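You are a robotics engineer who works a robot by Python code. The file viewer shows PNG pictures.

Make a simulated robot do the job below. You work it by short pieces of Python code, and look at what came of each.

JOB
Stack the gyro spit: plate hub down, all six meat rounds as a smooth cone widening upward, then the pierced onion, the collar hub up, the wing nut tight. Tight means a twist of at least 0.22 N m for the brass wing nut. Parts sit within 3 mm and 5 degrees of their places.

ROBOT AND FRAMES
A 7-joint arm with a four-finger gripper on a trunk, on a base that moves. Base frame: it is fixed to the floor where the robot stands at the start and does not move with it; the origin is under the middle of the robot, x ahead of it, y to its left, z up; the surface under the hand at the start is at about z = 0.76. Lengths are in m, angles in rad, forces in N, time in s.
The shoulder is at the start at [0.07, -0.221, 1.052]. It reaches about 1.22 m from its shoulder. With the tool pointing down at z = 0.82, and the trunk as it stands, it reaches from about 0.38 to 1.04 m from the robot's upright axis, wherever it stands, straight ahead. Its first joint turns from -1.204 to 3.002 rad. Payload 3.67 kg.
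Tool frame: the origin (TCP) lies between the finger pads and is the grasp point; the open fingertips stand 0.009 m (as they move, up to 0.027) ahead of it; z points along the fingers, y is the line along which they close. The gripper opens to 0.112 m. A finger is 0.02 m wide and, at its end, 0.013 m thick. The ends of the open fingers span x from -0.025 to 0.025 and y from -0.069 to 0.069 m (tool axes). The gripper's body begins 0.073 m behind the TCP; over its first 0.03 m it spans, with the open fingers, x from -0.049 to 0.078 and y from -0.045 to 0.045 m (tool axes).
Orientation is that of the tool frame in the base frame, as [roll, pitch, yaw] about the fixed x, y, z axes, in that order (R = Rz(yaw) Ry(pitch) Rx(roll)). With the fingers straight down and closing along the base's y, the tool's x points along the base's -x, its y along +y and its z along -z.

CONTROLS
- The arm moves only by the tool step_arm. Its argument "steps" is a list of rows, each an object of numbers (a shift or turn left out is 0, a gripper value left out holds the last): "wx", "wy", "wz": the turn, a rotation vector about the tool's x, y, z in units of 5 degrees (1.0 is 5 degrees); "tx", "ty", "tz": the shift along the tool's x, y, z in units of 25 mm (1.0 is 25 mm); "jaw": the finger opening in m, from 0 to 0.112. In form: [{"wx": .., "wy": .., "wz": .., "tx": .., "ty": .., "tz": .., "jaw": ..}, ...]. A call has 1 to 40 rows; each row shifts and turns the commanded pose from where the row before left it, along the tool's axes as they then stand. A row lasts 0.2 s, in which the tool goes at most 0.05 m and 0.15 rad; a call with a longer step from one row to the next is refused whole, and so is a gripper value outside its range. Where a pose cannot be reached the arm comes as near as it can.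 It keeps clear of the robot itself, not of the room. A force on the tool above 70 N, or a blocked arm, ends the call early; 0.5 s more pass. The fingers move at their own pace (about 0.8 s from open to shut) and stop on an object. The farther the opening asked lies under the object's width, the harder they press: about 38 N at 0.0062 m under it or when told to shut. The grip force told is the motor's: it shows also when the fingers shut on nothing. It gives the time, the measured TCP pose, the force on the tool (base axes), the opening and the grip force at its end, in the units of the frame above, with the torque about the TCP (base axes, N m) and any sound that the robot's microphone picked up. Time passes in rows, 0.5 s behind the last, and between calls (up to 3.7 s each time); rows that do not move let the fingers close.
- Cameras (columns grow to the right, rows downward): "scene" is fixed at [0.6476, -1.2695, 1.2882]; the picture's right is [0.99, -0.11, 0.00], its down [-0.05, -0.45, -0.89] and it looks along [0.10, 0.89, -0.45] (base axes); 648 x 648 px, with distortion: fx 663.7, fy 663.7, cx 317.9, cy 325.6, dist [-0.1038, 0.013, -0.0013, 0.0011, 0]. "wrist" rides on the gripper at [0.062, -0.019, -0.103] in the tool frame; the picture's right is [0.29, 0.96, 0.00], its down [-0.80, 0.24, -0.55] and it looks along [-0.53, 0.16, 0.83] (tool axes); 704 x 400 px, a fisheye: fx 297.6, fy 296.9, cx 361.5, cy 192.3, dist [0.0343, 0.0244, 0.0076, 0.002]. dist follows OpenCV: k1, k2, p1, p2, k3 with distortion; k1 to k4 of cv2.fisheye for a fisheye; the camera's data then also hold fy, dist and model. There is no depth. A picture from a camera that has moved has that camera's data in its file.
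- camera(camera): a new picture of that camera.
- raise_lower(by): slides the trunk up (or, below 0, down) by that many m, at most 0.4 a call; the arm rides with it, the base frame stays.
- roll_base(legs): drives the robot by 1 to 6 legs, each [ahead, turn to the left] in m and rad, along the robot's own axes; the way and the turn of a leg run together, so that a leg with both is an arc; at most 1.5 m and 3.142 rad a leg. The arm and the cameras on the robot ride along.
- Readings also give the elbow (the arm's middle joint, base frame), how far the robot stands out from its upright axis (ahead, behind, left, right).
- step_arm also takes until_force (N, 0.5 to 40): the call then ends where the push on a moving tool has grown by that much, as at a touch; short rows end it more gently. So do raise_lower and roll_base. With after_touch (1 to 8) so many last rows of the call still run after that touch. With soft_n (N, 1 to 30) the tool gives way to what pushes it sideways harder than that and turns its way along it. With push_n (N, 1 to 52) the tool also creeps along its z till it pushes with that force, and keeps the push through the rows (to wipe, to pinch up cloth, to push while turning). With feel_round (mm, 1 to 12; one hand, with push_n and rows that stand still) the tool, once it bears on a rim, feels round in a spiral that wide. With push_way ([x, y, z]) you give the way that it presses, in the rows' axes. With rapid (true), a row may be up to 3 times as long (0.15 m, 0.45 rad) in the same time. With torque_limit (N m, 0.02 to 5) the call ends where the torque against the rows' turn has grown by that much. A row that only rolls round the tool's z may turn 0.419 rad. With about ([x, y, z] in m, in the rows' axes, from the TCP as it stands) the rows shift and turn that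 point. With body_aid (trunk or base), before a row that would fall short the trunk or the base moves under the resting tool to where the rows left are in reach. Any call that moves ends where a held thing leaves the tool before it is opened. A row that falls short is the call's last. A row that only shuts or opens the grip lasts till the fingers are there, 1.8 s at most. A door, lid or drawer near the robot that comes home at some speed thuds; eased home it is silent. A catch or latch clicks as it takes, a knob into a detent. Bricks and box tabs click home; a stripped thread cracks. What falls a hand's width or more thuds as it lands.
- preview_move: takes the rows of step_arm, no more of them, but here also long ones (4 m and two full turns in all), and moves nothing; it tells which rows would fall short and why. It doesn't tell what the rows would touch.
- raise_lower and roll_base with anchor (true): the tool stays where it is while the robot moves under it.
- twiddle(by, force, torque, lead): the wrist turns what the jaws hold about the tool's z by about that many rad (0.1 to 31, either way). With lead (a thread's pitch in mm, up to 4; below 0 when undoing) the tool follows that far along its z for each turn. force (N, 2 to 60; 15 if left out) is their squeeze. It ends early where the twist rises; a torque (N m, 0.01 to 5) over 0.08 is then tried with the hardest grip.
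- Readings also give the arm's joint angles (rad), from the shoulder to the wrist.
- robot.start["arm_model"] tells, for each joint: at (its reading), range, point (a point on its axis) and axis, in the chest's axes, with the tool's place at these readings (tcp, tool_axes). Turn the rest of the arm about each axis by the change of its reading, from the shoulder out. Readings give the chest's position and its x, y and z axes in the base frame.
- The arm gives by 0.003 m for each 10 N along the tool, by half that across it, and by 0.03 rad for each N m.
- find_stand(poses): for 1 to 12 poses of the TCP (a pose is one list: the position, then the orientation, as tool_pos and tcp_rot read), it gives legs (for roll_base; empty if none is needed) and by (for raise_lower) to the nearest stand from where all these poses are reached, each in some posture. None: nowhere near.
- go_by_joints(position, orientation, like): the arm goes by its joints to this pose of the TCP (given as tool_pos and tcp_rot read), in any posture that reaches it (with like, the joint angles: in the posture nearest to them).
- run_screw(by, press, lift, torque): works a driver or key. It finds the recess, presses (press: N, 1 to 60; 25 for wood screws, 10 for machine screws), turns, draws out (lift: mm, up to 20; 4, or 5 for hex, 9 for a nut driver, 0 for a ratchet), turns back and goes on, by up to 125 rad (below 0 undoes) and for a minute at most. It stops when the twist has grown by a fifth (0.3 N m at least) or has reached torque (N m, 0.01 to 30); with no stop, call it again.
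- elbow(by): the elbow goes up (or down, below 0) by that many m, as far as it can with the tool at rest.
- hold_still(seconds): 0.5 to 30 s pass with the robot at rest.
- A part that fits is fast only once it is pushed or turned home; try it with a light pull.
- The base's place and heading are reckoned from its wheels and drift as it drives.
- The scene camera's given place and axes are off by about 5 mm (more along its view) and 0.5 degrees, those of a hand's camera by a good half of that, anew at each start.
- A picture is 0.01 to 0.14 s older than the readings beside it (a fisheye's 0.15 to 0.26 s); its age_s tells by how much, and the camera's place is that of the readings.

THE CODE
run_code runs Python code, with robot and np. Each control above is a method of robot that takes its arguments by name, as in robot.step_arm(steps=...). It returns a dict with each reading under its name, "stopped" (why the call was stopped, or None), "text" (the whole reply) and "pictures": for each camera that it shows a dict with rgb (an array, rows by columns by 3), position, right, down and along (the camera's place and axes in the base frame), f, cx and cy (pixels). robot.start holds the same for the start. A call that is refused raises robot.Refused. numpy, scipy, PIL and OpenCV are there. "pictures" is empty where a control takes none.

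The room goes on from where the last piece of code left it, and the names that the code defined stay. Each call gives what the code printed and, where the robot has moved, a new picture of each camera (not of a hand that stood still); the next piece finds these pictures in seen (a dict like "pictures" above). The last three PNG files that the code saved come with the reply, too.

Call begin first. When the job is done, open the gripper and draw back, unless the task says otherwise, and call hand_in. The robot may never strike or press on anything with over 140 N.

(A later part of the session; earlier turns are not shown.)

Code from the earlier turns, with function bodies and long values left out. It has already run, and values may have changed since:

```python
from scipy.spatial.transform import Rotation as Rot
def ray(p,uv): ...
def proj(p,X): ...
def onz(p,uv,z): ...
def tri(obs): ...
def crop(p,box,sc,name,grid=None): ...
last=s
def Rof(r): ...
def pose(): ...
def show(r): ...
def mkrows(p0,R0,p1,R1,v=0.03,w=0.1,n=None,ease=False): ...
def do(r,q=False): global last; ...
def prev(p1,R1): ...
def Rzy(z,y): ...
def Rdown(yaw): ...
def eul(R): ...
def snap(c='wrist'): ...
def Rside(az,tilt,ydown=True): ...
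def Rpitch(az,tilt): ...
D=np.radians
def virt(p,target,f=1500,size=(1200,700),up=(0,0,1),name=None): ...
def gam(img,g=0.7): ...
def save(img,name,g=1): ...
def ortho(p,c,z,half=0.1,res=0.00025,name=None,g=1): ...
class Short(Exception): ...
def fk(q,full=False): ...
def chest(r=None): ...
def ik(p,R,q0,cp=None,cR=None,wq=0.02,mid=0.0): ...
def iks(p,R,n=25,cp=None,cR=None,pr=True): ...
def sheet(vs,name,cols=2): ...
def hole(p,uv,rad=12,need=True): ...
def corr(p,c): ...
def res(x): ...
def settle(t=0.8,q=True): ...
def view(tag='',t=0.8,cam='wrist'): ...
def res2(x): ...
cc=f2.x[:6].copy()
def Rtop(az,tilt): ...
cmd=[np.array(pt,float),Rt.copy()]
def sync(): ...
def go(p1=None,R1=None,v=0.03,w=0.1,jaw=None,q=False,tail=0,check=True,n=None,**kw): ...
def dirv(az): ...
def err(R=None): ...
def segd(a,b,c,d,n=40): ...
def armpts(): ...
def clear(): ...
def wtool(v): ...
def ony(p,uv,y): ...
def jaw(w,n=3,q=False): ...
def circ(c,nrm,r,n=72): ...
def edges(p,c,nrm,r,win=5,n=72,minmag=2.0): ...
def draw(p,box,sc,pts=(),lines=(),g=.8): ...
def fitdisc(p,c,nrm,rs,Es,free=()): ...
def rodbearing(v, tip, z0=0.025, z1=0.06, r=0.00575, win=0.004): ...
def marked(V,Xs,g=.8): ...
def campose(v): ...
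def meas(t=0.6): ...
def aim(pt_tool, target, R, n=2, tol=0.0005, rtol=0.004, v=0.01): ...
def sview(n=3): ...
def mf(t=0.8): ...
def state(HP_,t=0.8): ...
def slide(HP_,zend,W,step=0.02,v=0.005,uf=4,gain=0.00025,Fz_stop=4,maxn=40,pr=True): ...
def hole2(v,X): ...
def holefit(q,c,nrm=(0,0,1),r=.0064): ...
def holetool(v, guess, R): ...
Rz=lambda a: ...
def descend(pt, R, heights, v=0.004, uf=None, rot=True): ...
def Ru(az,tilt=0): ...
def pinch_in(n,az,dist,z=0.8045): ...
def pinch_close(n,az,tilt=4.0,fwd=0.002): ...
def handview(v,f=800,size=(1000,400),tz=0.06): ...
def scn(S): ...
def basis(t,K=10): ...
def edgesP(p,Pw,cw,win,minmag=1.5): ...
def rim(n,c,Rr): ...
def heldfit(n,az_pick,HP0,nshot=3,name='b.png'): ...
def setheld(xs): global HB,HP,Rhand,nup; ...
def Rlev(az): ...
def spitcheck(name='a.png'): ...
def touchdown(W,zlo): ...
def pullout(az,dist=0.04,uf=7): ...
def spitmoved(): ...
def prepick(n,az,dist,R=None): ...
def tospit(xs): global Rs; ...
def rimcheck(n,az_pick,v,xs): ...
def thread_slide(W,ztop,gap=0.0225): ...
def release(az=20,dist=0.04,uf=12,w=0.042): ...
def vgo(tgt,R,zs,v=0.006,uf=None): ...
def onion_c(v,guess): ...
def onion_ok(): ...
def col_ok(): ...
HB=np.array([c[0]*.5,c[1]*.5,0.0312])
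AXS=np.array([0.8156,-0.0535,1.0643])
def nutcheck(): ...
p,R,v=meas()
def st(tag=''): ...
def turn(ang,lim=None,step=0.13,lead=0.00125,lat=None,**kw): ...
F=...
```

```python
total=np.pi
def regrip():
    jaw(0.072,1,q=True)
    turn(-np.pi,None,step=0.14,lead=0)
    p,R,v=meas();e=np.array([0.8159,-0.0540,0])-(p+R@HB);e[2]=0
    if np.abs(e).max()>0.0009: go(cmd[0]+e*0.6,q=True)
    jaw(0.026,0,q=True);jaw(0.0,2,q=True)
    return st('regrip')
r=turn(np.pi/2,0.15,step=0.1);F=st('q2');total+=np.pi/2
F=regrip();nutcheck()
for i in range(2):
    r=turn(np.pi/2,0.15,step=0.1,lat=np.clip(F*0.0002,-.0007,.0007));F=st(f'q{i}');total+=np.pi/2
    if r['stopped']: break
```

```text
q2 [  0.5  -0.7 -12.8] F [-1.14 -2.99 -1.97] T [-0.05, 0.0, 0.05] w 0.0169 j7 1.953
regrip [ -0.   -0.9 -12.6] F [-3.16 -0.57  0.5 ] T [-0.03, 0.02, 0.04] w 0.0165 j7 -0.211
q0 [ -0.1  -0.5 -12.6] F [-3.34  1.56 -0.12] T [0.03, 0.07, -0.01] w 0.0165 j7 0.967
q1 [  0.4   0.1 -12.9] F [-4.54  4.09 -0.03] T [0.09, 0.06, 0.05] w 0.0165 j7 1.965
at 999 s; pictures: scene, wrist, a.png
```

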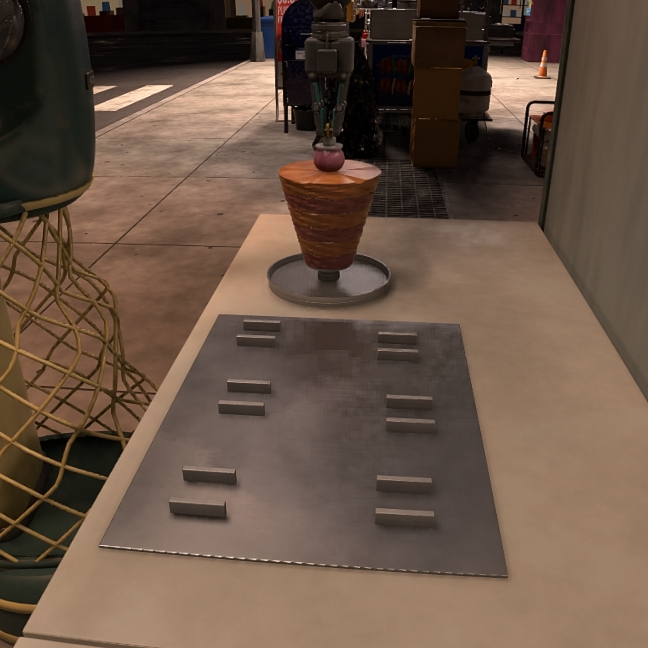

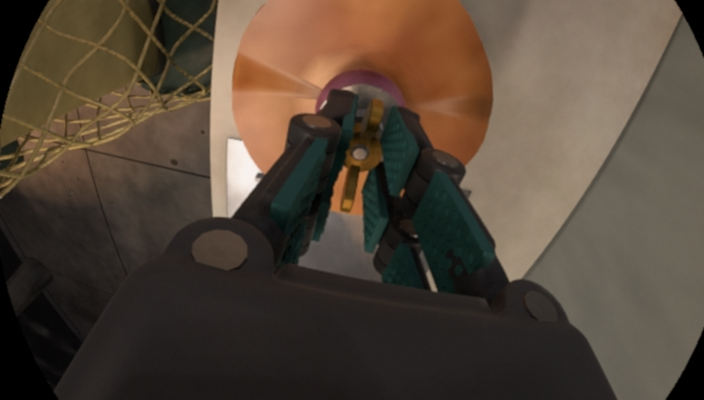

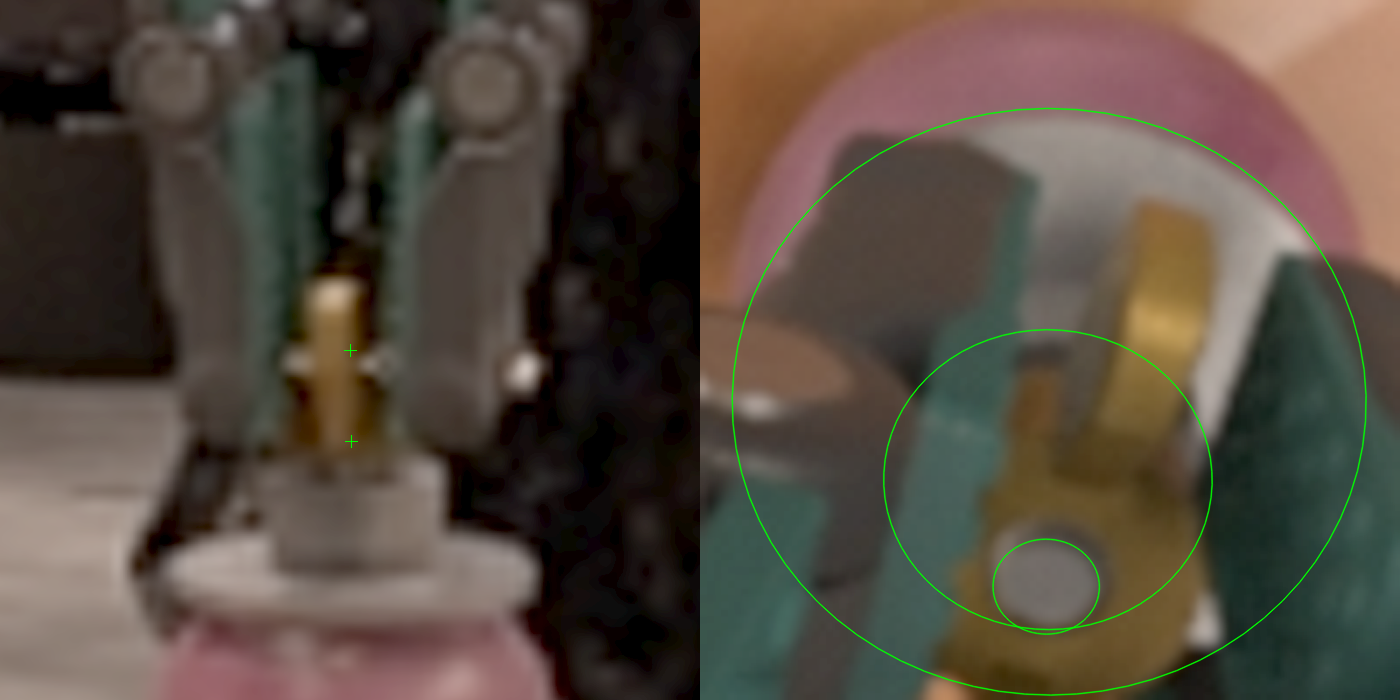

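```python
def ease(F,thr=2.0):
    for k in range(3):
        if np.linalg.norm(F)<thr: break
        go(cmd[0]+np.clip(F*0.00028,-.0012,.0012),q=True);F=mf(0.6)
    return F
def stroke(step=0.08,lim=0.12):
    global total
    F=ease(regrip())
    for i in range(3):
        R0=pose()[1];r=turn(np.pi/3,lim,step=step);F=st(f'  s{i}')
        total+=Rot.from_matrix(R0.T@pose()[1]).as_rotvec()[2]
        if r['stopped'] or np.linalg.norm(F)>12 or abs(last['torque'][2])>0.15: return False
        F=ease(F)
    return True
F=ease(F)
for k in range(3):
    ok=stroke();print('turns',total/2/np.pi)
    if not ok: break
nutcheck()
```

```text
regrip [ -0.1  -0.3 -11. ] F [2.06 1.62 0.27] T [0.05, 0.03, 0.04] w 0.017 j7 -0.209
  s0 [ -0.1   0.3 -11.3] F [-3.31  0.73  2.77] T [-0.04, 0.05, 0.01] w 0.017 j7 0.62
  s1 [  0.2   0.4 -11.6] F [-1.46 -3.05  0.06] T [-0.03, -0.04, 0.01] w 0.017 j7 1.316
  s2 [  0.8   0.3 -11.6] F [-0.89  0.88 -0.22] T [0.01, 0.0, 0.02] w 0.017 j7 1.969
turns 1.7512062449349164
regrip [  0.4  -0.6 -10.7] F [ 1.62  3.37 -0.14] T [0.08, -0.03, 0.03] w 0.0168 j7 -0.199
  s0 [ -0.2   0.  -11.2] F [-1.25  0.67  0.1 ] T [0.01, -0.01, 0.04] w 0.0168 j7 0.632
  s1 [ -0.4   0.1 -12.1] F [-2.02 -3.28 -0.21] T [-0.01, 0.08, 0.02] w 0.0168 j7 1.342
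  s2 [  0.    0.3 -11.9] F [0.26 4.09 0.3 ] T [0.02, 0.0, 0.02] w 0.0168 j7 1.984
turns 2.2520962907231548
regrip [ -0.   -0.5 -11.6] F [ 1.59 -1.15  0.35] T [0.0, -0.02, 0.03] w 0.017 j7 -0.19
  s0 [ -0.1  -0.4 -11.3] F [-1.11  1.31 -0.13] T [-0.01, -0.01, 0.01] w 0.017 j7 0.634
  s1 [ -0.1   0.7 -12. ] F [-1.59  0.66  0.  ] T [-0.06, -0.01, 0.0] w 0.017 j7 1.332
  s2 [  0.3   0.3 -11.6] F [-1.35  0.39  0.  ] T [-0.01, -0.05, 0.03] w 0.017 j7 1.981
turns 2.7523489642549044
at 1074 s; pictures: scene, wrist, a.png
```

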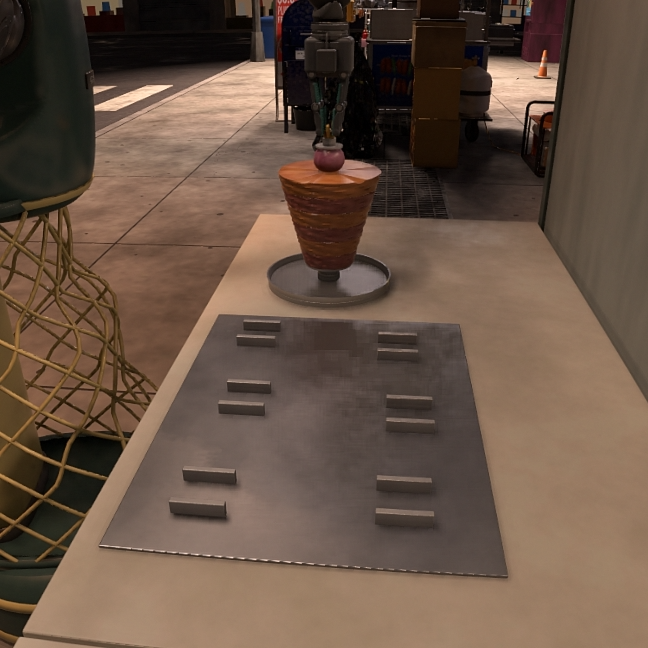

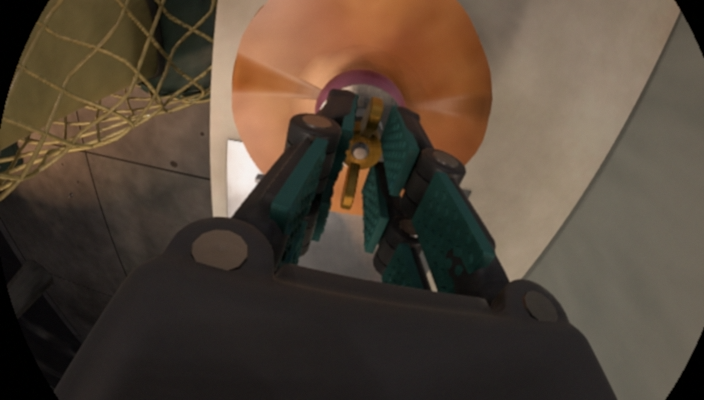

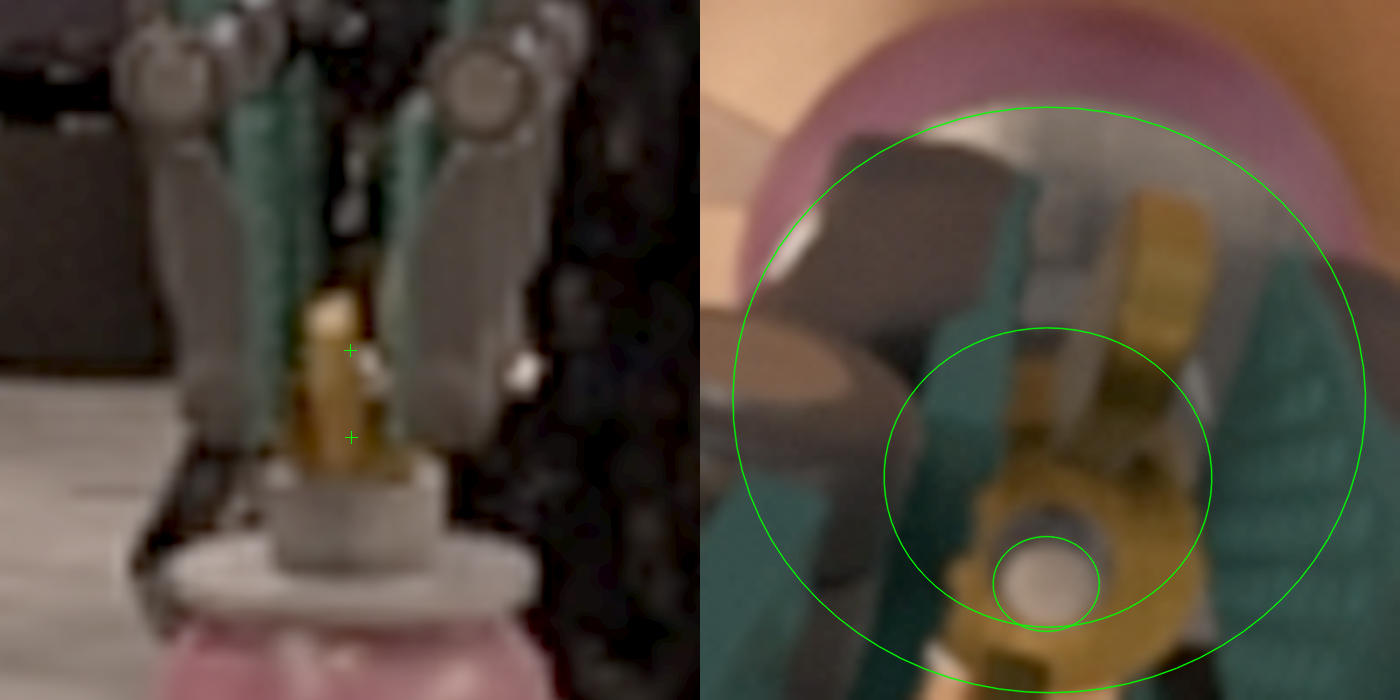

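```python
def regrip(zrel=-0.0148):
    jaw(0.072,1,q=True)
    turn(-np.pi,None,step=0.14,lead=0)
    for k in range(2):
        p,R,v=meas();e=np.array([0.8157,-0.0537,AXS[2]+zrel])-(p+R@HB)
        if np.abs(e).max()>0.0009: go(cmd[0]+e*[.6,.6,.85],q=True)
        else: break
    jaw(0.026,0,q=True);jaw(0.0,2,q=True)
    return st('regrip')
for k in range(2):
    ok=stroke(step=0.035,lim=0.10);print('turns',total/2/np.pi)
    if not ok: break
nutcheck()
```

```text
regrip [  0.5  -0.5 -15. ] F [-2.87  0.69 -0.07] T [0.0, 0.02, 0.03] w 0.0167 j7 -0.19
  s0 [  0.2  -0.4 -15.4] F [-1.38  2.24 -1.85] T [-0.02, -0.04, 0.03] w 0.0167 j7 0.649
  s1 [ -0.1   0.  -14.6] F [-1.87 -2.28 -0.28] T [-0.01, -0.02, 0.02] w 0.0167 j7 1.342
  s2 [  0.2   0.1 -15.7] F [-3.55  3.27  0.08] T [-0.01, -0.02, 0.03] w 0.0167 j7 1.997
turns 3.2519630990163177
regrip [  0.5  -0.2 -15.5] F [-1.58 -2.05  0.51] T [-0.05, -0.07, -0.01] w 0.0168 j7 -0.187
  s0 [  0.3  -0.  -16.1] F [3.1  0.45 0.3 ] T [0.04, -0.02, 0.02] w 0.0168 j7 0.648
  s1 [  0.3  -0.  -16.4] F [ 2.38 -0.7   0.2 ] T [-0.01, -0.04, -0.02] w 0.0168 j7 1.354
  s2 [  0.    1.3 -16.5] F [ 1.99 -3.55 -0.07] T [0.01, -0.04, -0.01] w 0.0168 j7 2.007
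turns 3.751735584949808
at 1152 s; pictures: scene, wrist, a.png
```

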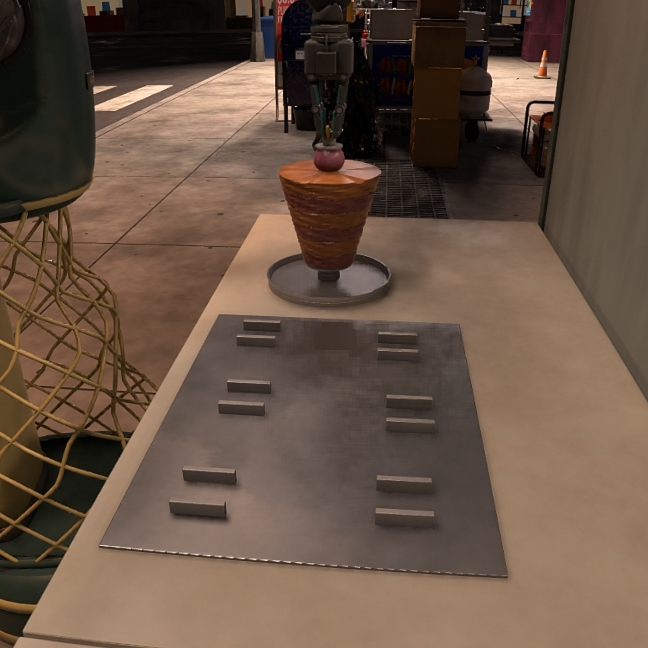

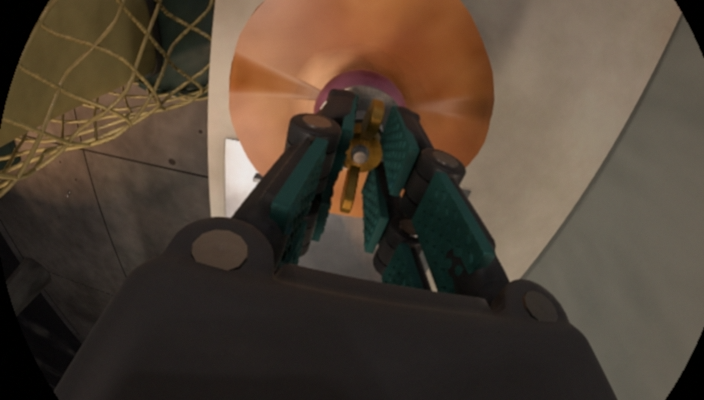

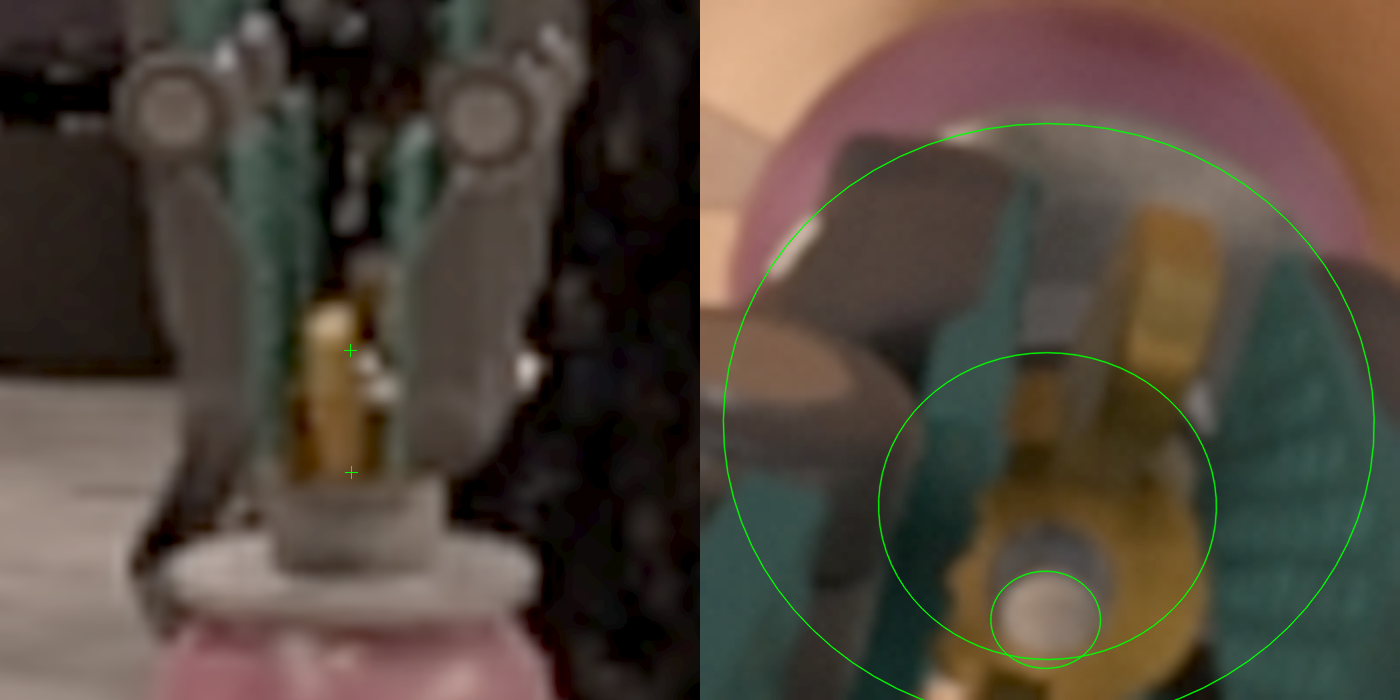

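```python
for k in range(2):
    ok=stroke(step=0.035,lim=0.10);print('turns',total/2/np.pi)
    if not ok: break
nutcheck()
```

```text
regrip [  0.7   0.4 -16.3] F [-3.14 -0.45  0.4 ] T [-0.02, -0.03, 0.02] w 0.0167 j7 -0.18
  s0 [  0.6  -0.4 -15.7] F [ 2.3   0.39 -0.16] T [0.03, -0.02, 0.02] w 0.0167 j7 0.653
t 1180.5 pos [0.816, -0.0539, 1.0792] rot [3.139, -0.004, 2.808] F [-1.1, 0.2, -0.1] T [-0.06, -0.02, -0.05] w 0.0167 g 37.5 stop stopped in row 19: the torque grew by the amount asked; the commanded pose is now the measured one
   > joints allow a turn about the tool's z of: [1.745, -4.538]
   > stopped in row 19: the torque grew by the amount asked; the commanded pose is now the measured one
  s1 [ -0.1  -0.4 -15.8] F [-0.82  0.15  0.01] T [0.01, 0.03, -0.08] w 0.0167 j7 1.072
turns 4.012617604983224
at 1181 s; pictures: scene, wrist, a.png
```

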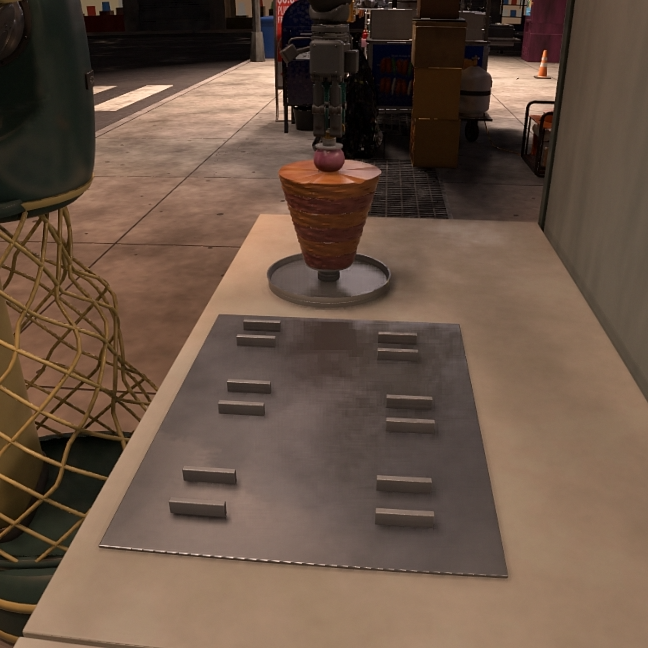

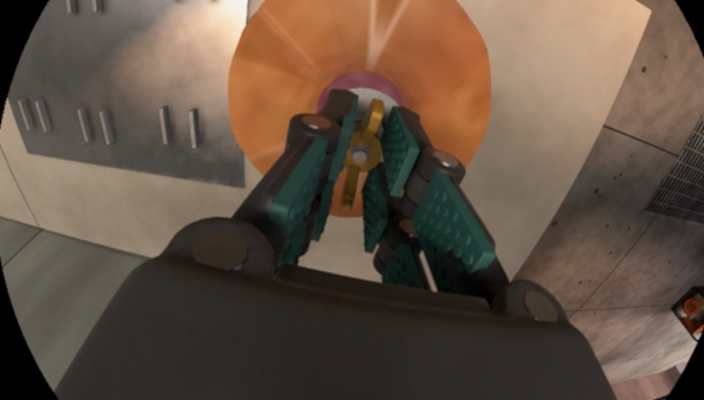

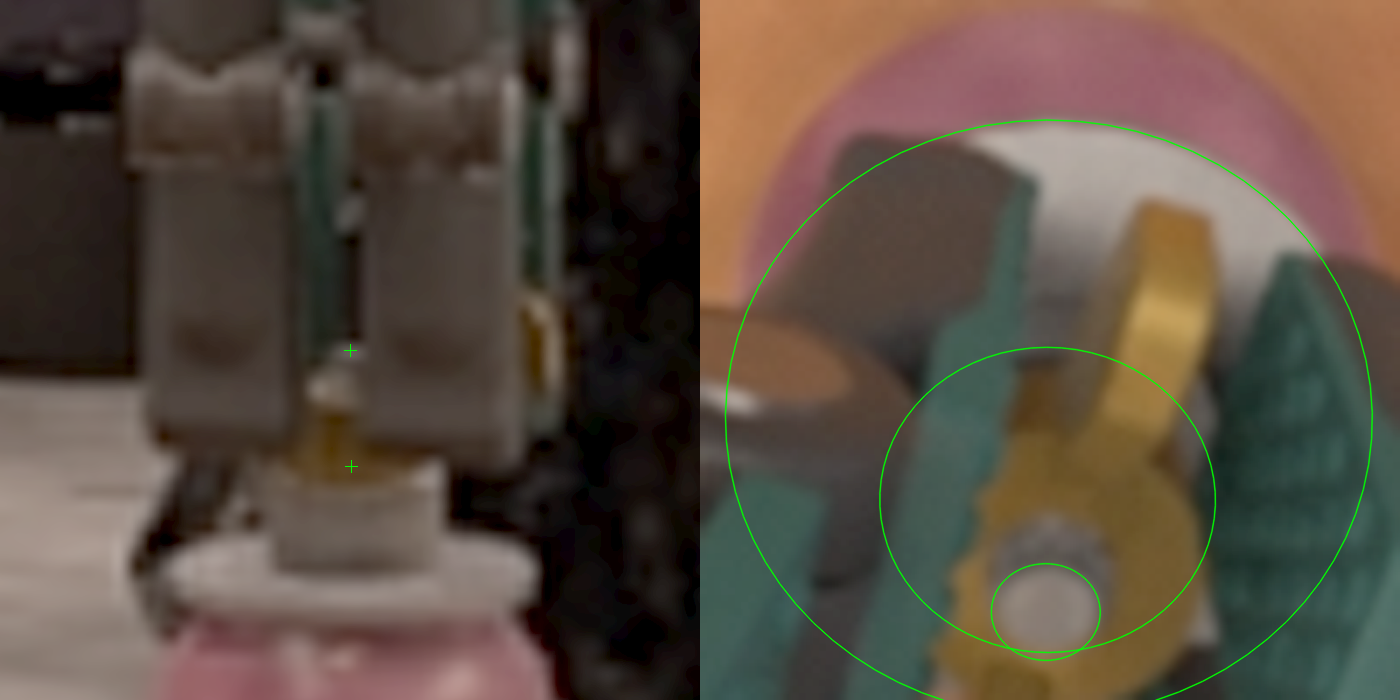

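```python
def tq(n=4):
    T=[];
    for i in range(n): r=settle(0.5);T.append(r['torque'])
    return np.mean(T,0),np.array(r['mean force'])
Rseat=pose()[1]
def tighten(target,nmax,d=0.02):
    for i in range(nmax):
        r=turn(d,None,step=0.01,lead=0);T,F=tq(3)
        extra=[l for l in r['text'].split('\n') if 'sound' in l or 'heard' in l]
        print(i,'ang',round(Rot.from_matrix(Rseat.T@pose()[1]).as_rotvec()[2],3),'T',np.round(T,3),'F',F,last['width'],extra)
        if T[2]>target: break
tighten(0.27,10)
nutcheck()
```

```text
0 ang 0.014 T [ 0.023 -0.007  0.07 ] F [-0.47  0.88  0.58] 0.0167 []
1 ang 0.035 T [-0.037 -0.007  0.07 ] F [ 1.86 -3.13  0.4 ] 0.0167 []
2 ang 0.051 T [-0.027  0.     0.06 ] F [2.95 0.42 0.88] 0.0167 []
3 ang 0.071 T [0.007 0.    0.057] F [2.46 0.05 0.32] 0.0167 []
4 ang 0.094 T [-0.033 -0.013  0.087] F [-0.82  1.32  0.89] 0.0167 []
5 ang 0.112 T [ 0.02  -0.02   0.037] F [-0.54  0.83  0.21] 0.0167 []
6 ang 0.135 T [-0.02   0.01   0.073] F [-1.31  1.31  0.01] 0.0167 []
7 ang 0.157 T [-0.063  0.017  0.077] F [2.58 1.11 0.68] 0.0167 []
8 ang 0.175 T [ 0.033 -0.037  0.043] F [3.3  0.06 0.79] 0.0167 []
9 ang 0.191 T [-0.033  0.017  0.077] F [-0.8   0.97  0.16] 0.0167 []
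at 1202 s; pictures: scene, wrist, a.png
```

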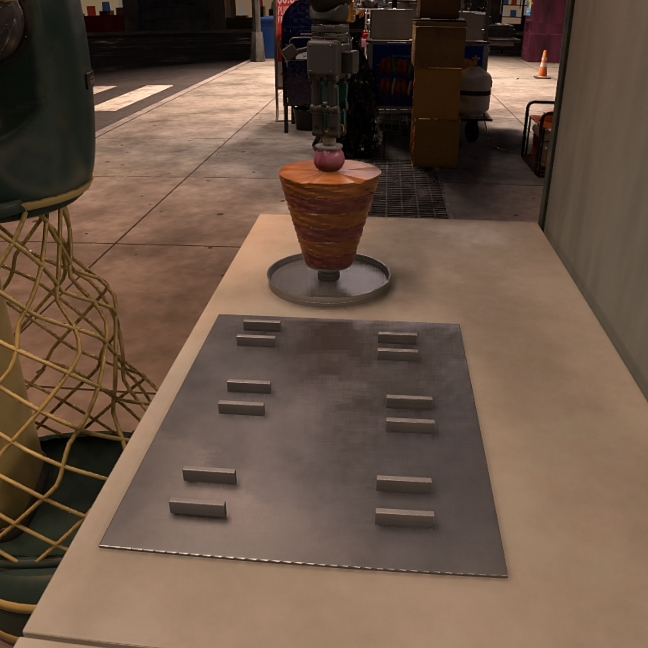

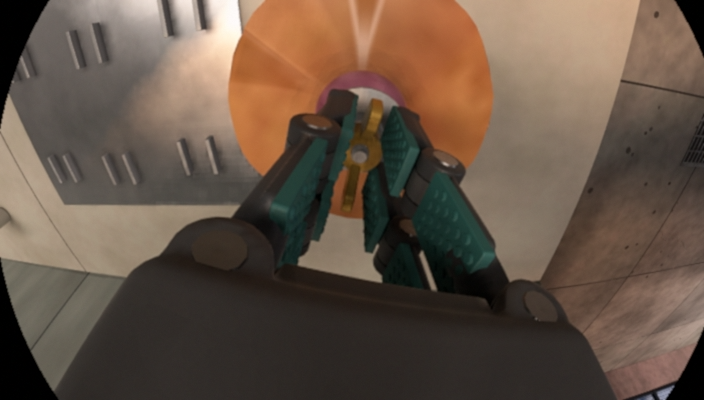

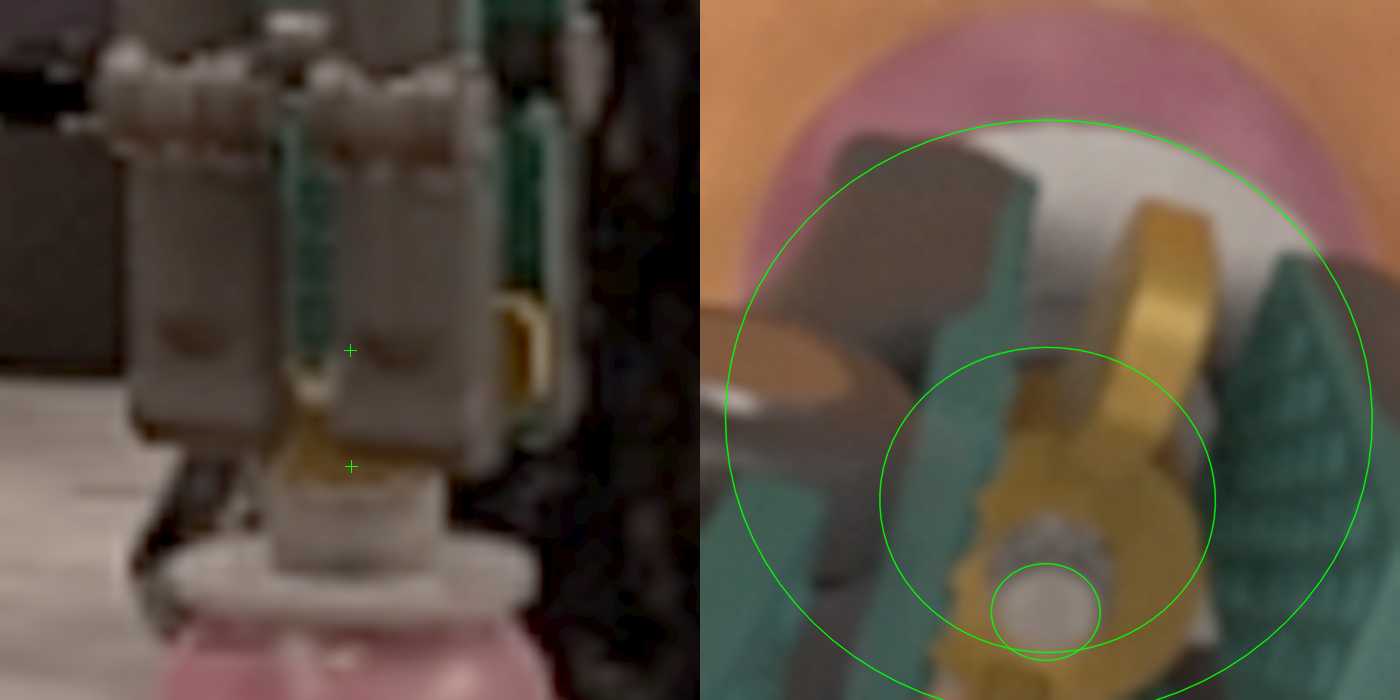

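```python
def wingang():
    v=view(t=0);wt=wtool(v);V=virt(wt,[0,0,.012],f=1500,size=(500,800),up=(1,0,0));im=V['rgb'].astype(float)
    return gam(V['rgb'],.7)
ims=[wingang()]
def tighten(target,nmax,d=0.1,lim=0.15):
    for i in range(nmax):
        if last['joint angles'][6]>2.75: print('j7');break
        r=turn(d,lim,step=0.02);T0=r['torque'][2];T,F=tq(3)
        extra=[l for l in r['text'].split('\n') if 'sound' in l or 'heard' in l]
        print(i,'ang',round(Rot.from_matrix(Rseat.T@pose()[1]).as_rotvec()[2],3),'T',T0,np.round(T,3),'F',F,last['width'],extra)
        if T[2]>target or r['stopped']: break
        if np.linalg.norm(F)>3: go(cmd[0]+np.clip(F*0.0002,-.001,.001),q=True)
tighten(0.27,8);ims.append(wingang());sheet(ims,'a.png')
```

```text
0 ang 0.293 T 0.13 [-0.03   0.003  0.077] F [ 2.11 -1.83  1.04] 0.0167 []
1 ang 0.398 T 0.13 [-0.013  0.023  0.09 ] F [-0.8   2.07  0.54] 0.0167 []
2 ang 0.494 T 0.16 [-0.063 -0.013  0.057] F [ 2.5  -2.92  0.78] 0.0167 []
t 1213.6 pos [0.816, -0.0538, 1.0791] rot [-3.139, -0.005, 2.302] F [-1.6, -0.2, -0.1] T [0.01, 0.01, -0.07] w 0.0167 g 37.4 stop stopped in row 3: the torque grew by the amount asked; the commanded pose is now the measured one
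   > joints allow a turn about the tool's z of: [1.222, -5.061]
   > stopped in row 3: the torque grew by the amount asked; the commanded pose is now the measured one
3 ang 0.503 T -0.07 [-0.003  0.03  -0.053] F [-1.07  1.22  0.51] 0.0167 []
at 1215 s; pictures: scene, wrist, a.png
```

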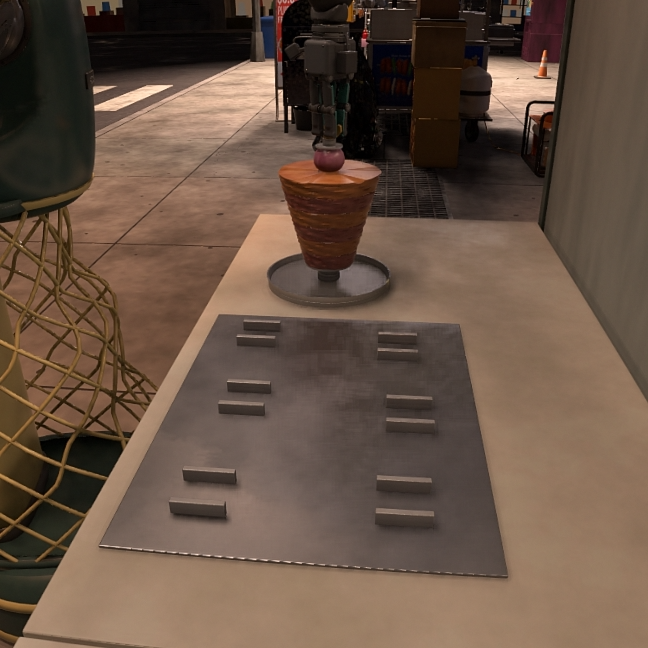

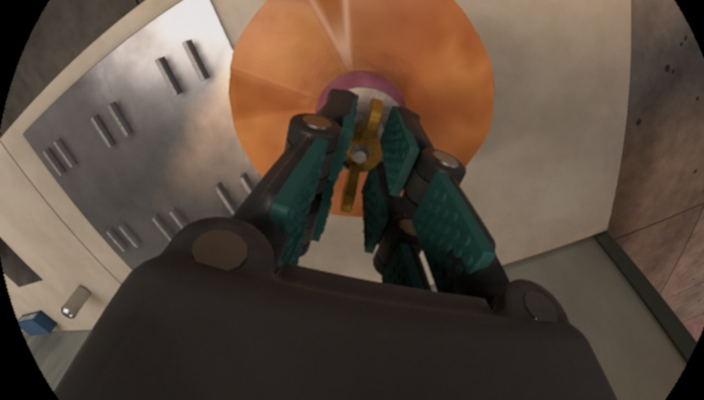

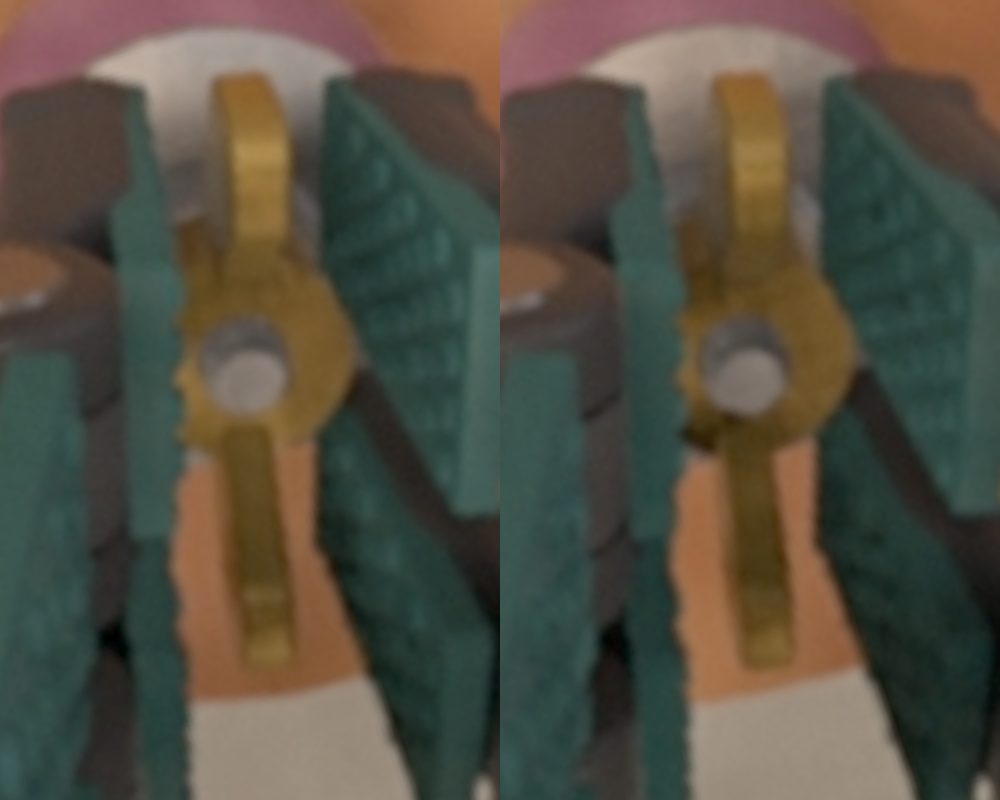

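```python
def tighten(target,nmax,d=0.1,lim=0.45):
    for i in range(nmax):
        if last['joint angles'][6]>2.7: print('j7');break
        r=turn(d,lim,step=0.02);T0=r['torque'][2];Ts=[settle(0.5)['torque'][2] for k in range(3)];F=np.array(last['mean force'])
        extra=[l for l in r['text'].split('\n') if 'sound' in l or 'heard' in l]
        print(i,'ang',round(Rot.from_matrix(Rseat.T@pose()[1]).as_rotvec()[2],3),'T',T0,Ts,'F',F,last['width'],extra)
        if T0>target or r['stopped']: break
        if np.linalg.norm(F)>3: go(cmd[0]+np.clip(F*0.0002,-.001,.001),q=True)
tighten(0.27,8);ims.append(wingang());sheet(ims,'a.png',3)
```

```text
0 ang 0.599 T 0.22 [0.08, 0.09, 0.1] F [-1.6   0.6   0.14] 0.0167 []
1 ang 0.707 T 0.23 [0.11, 0.05, 0.06] F [-0.77  0.35  0.34] 0.0167 []
2 ang 0.8 T 0.26 [0.12, 0.11, 0.08] F [2.97 0.62 1.17] 0.0167 []
3 ang 0.9 T 0.29 [0.14, 0.11, 0.08] F [-0.78  0.25  0.58] 0.0173 []
at 1228 s; pictures: scene, wrist, a.png
```

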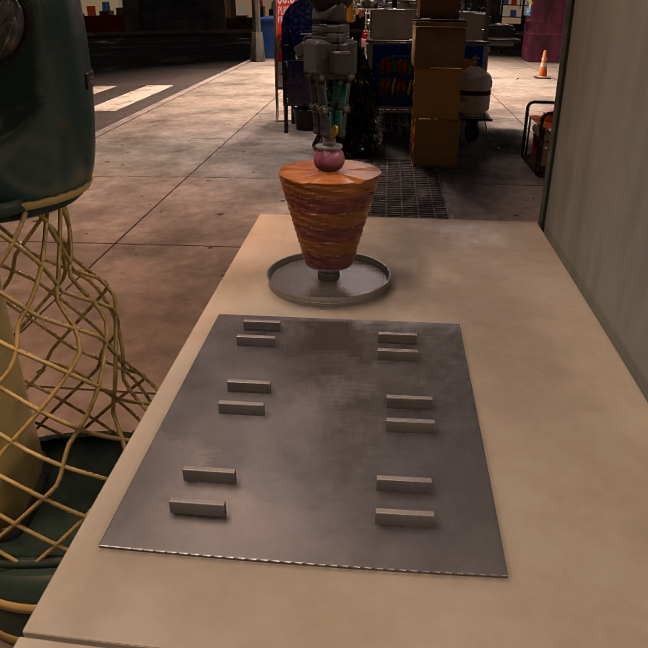

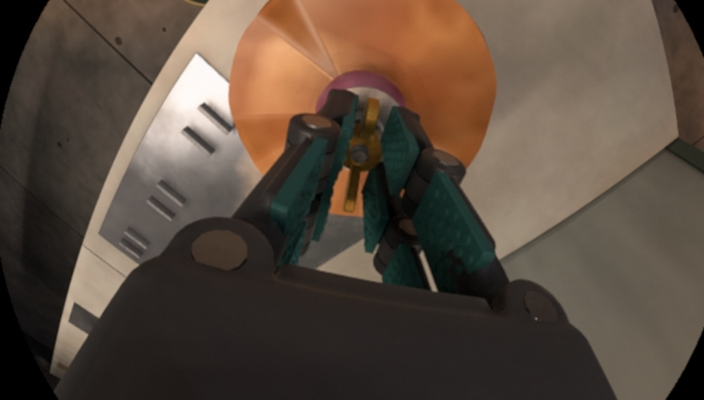

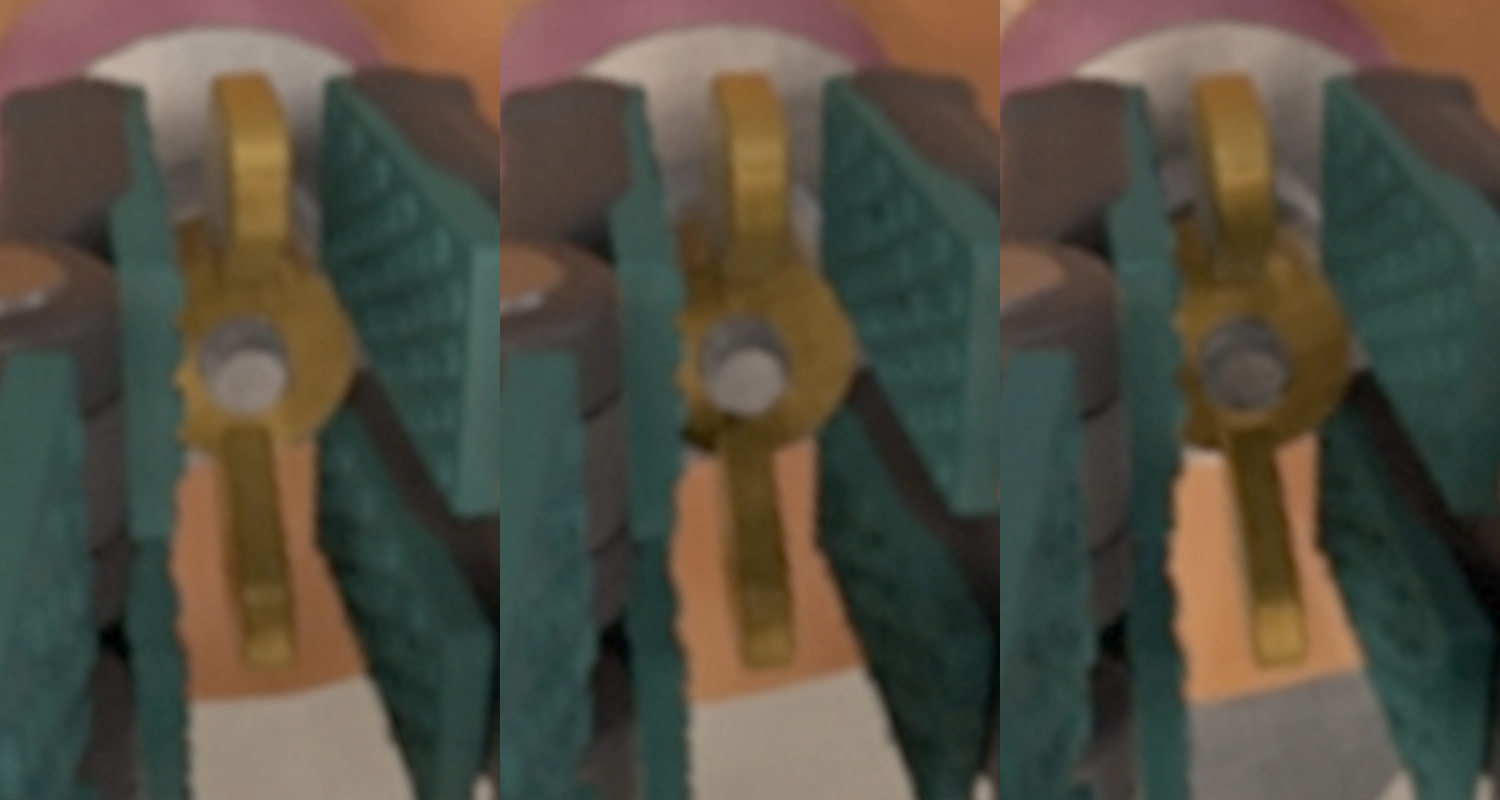

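```python
tighten(0.335,2,d=0.09);ims.append(wingang());sheet(ims[1:],'a.png',3)
```

```text
0 ang 0.992 T 0.21 [0.13, 0.1, 0.09] F [-3.58 -1.52  0.94] 0.0173 []
1 ang 1.082 T 0.3 [0.16, 0.1, 0.11] F [-0.51  0.92  0.46] 0.0173 []
at 1234 s; pictures: scene, wrist, a.png
```

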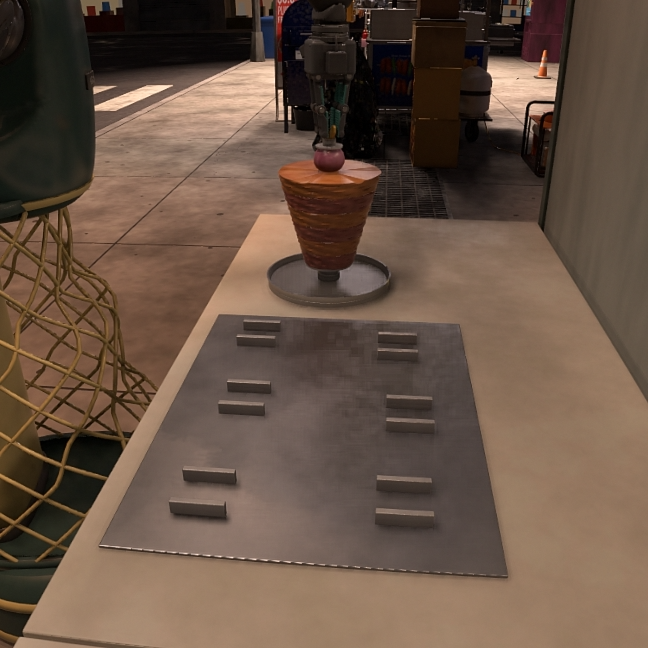

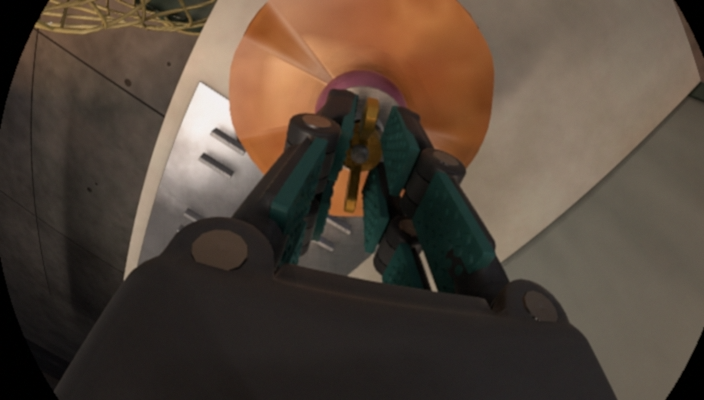

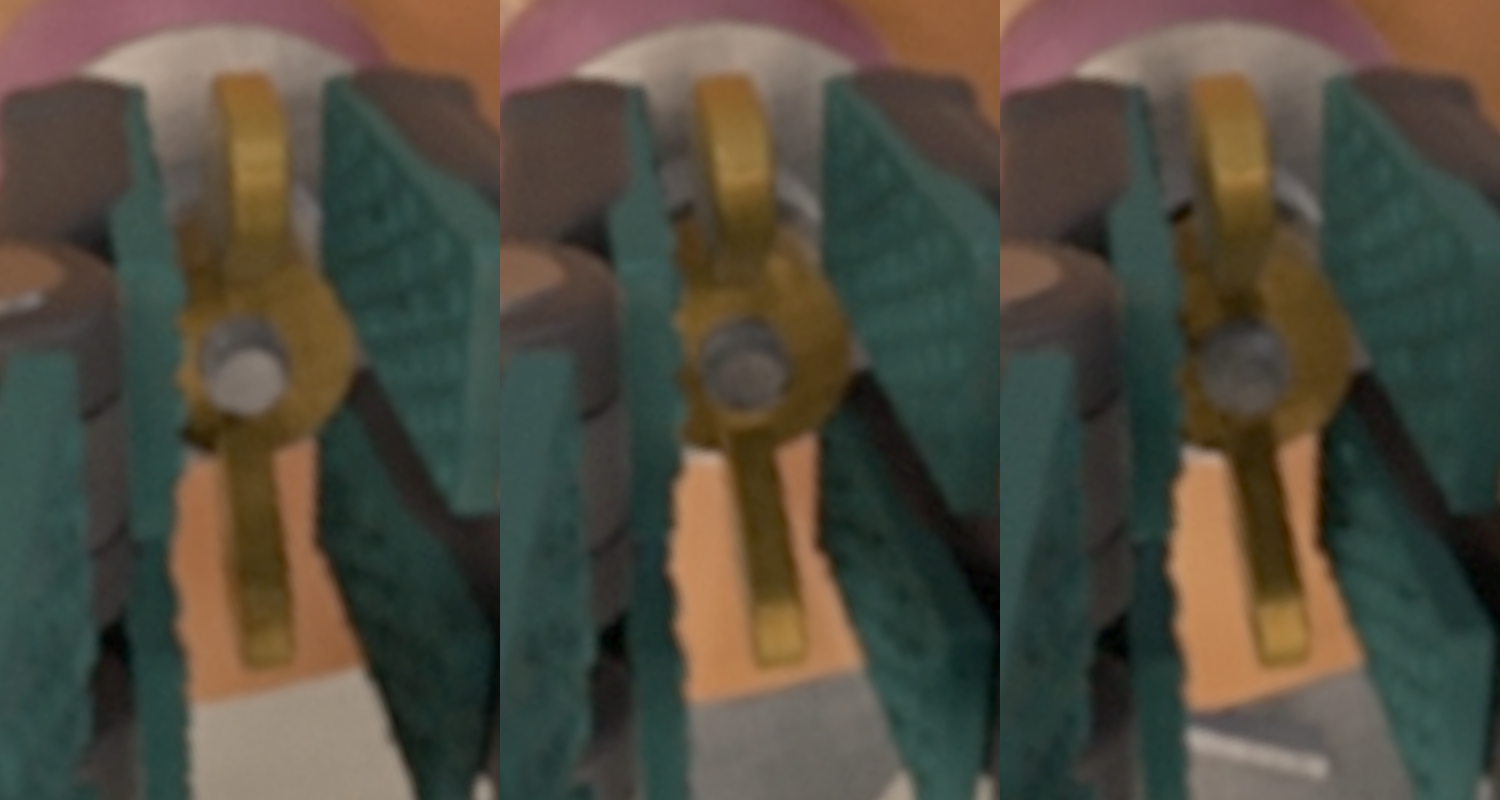

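```python
print(tq(4))
r=turn(0.1,0.22,step=0.01)
print(r['stopped'],r['torque'],round(Rot.from_matrix(Rseat.T@pose()[1]).as_rotvec()[2],3))
```

```text
(array([ 0.0125, -0.03  ,  0.1025]), array([-0.22,  0.93,  0.17]))
t 1240.0 pos [0.8159, -0.054, 1.079] rot [-3.138, -0.007, 1.65] F [-2.1, 1.6, 0.7] T [0.03, -0.02, 0.03] w 0.0173 g 37.7 stop stopped in row 9: the torque grew by the amount asked; the commanded pose is now the measured one
   > joints allow a turn about the tool's z of: [0.524, -5.76]
   > stopped in row 9: the torque grew by the amount asked; the commanded pose is now the measured one
stopped in row 9: the torque grew by the amount asked; the commanded pose is now the measured one [0.03, -0.02, 0.03] 1.158
at 1240 s; pictures: scene, wrist
```

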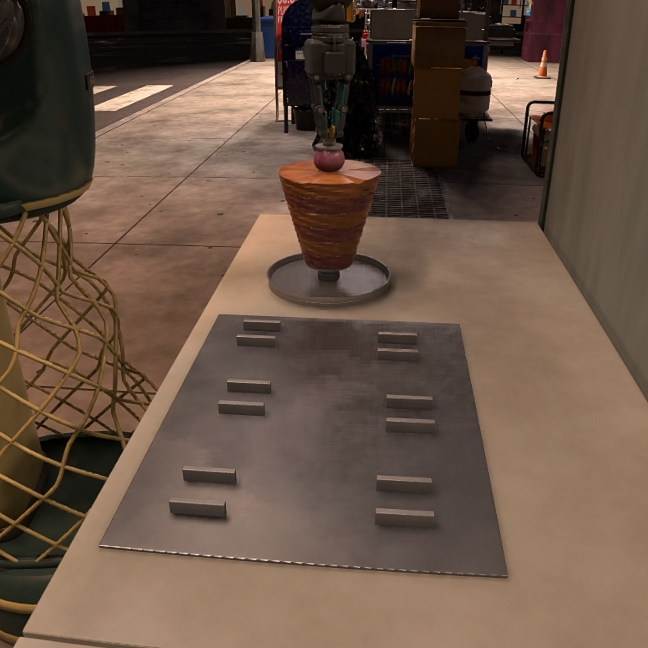

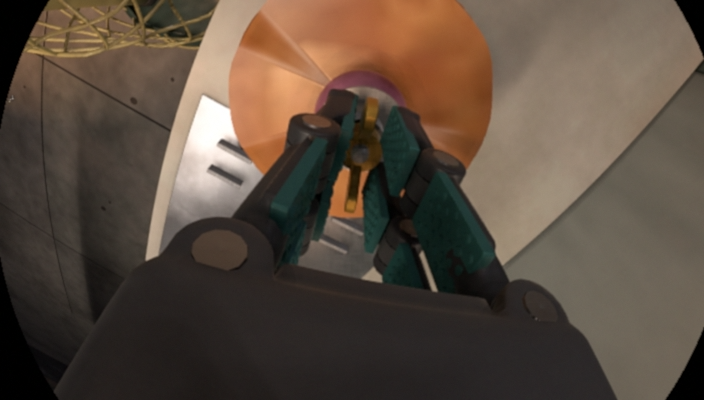

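```python
jaw(0.075,2,q=True);a=view()
go(cmd[0]+[0,0,0.07],v=0.01,q=True);b=view();settle(6);c=view()
sheet([ortho(corr(v,cc),AXS,1.070,half=0.04,res=0.00016) for v in (a,b,c)],'a.png',3)
go([0.80,-0.30,1.20],Rdown(D(-10)),q=True,jaw=0.112);clear()
S=scn(sview(5));crop(S,(260,112,400,310),6,'b.png');crop(S,(300,112,360,178),14,'c.png')
```

```text
q [2.822, 0.489, 0.169, 2.084, -0.674, -0.909, 0.644] elb [ 0.439  -0.4602  1.6975] wr [ 0.8016 -0.3004  1.4243] spit dist up/fore 0.616 0.437
at 1255 s; pictures: scene, wrist, a.png, b.png, c.png
```

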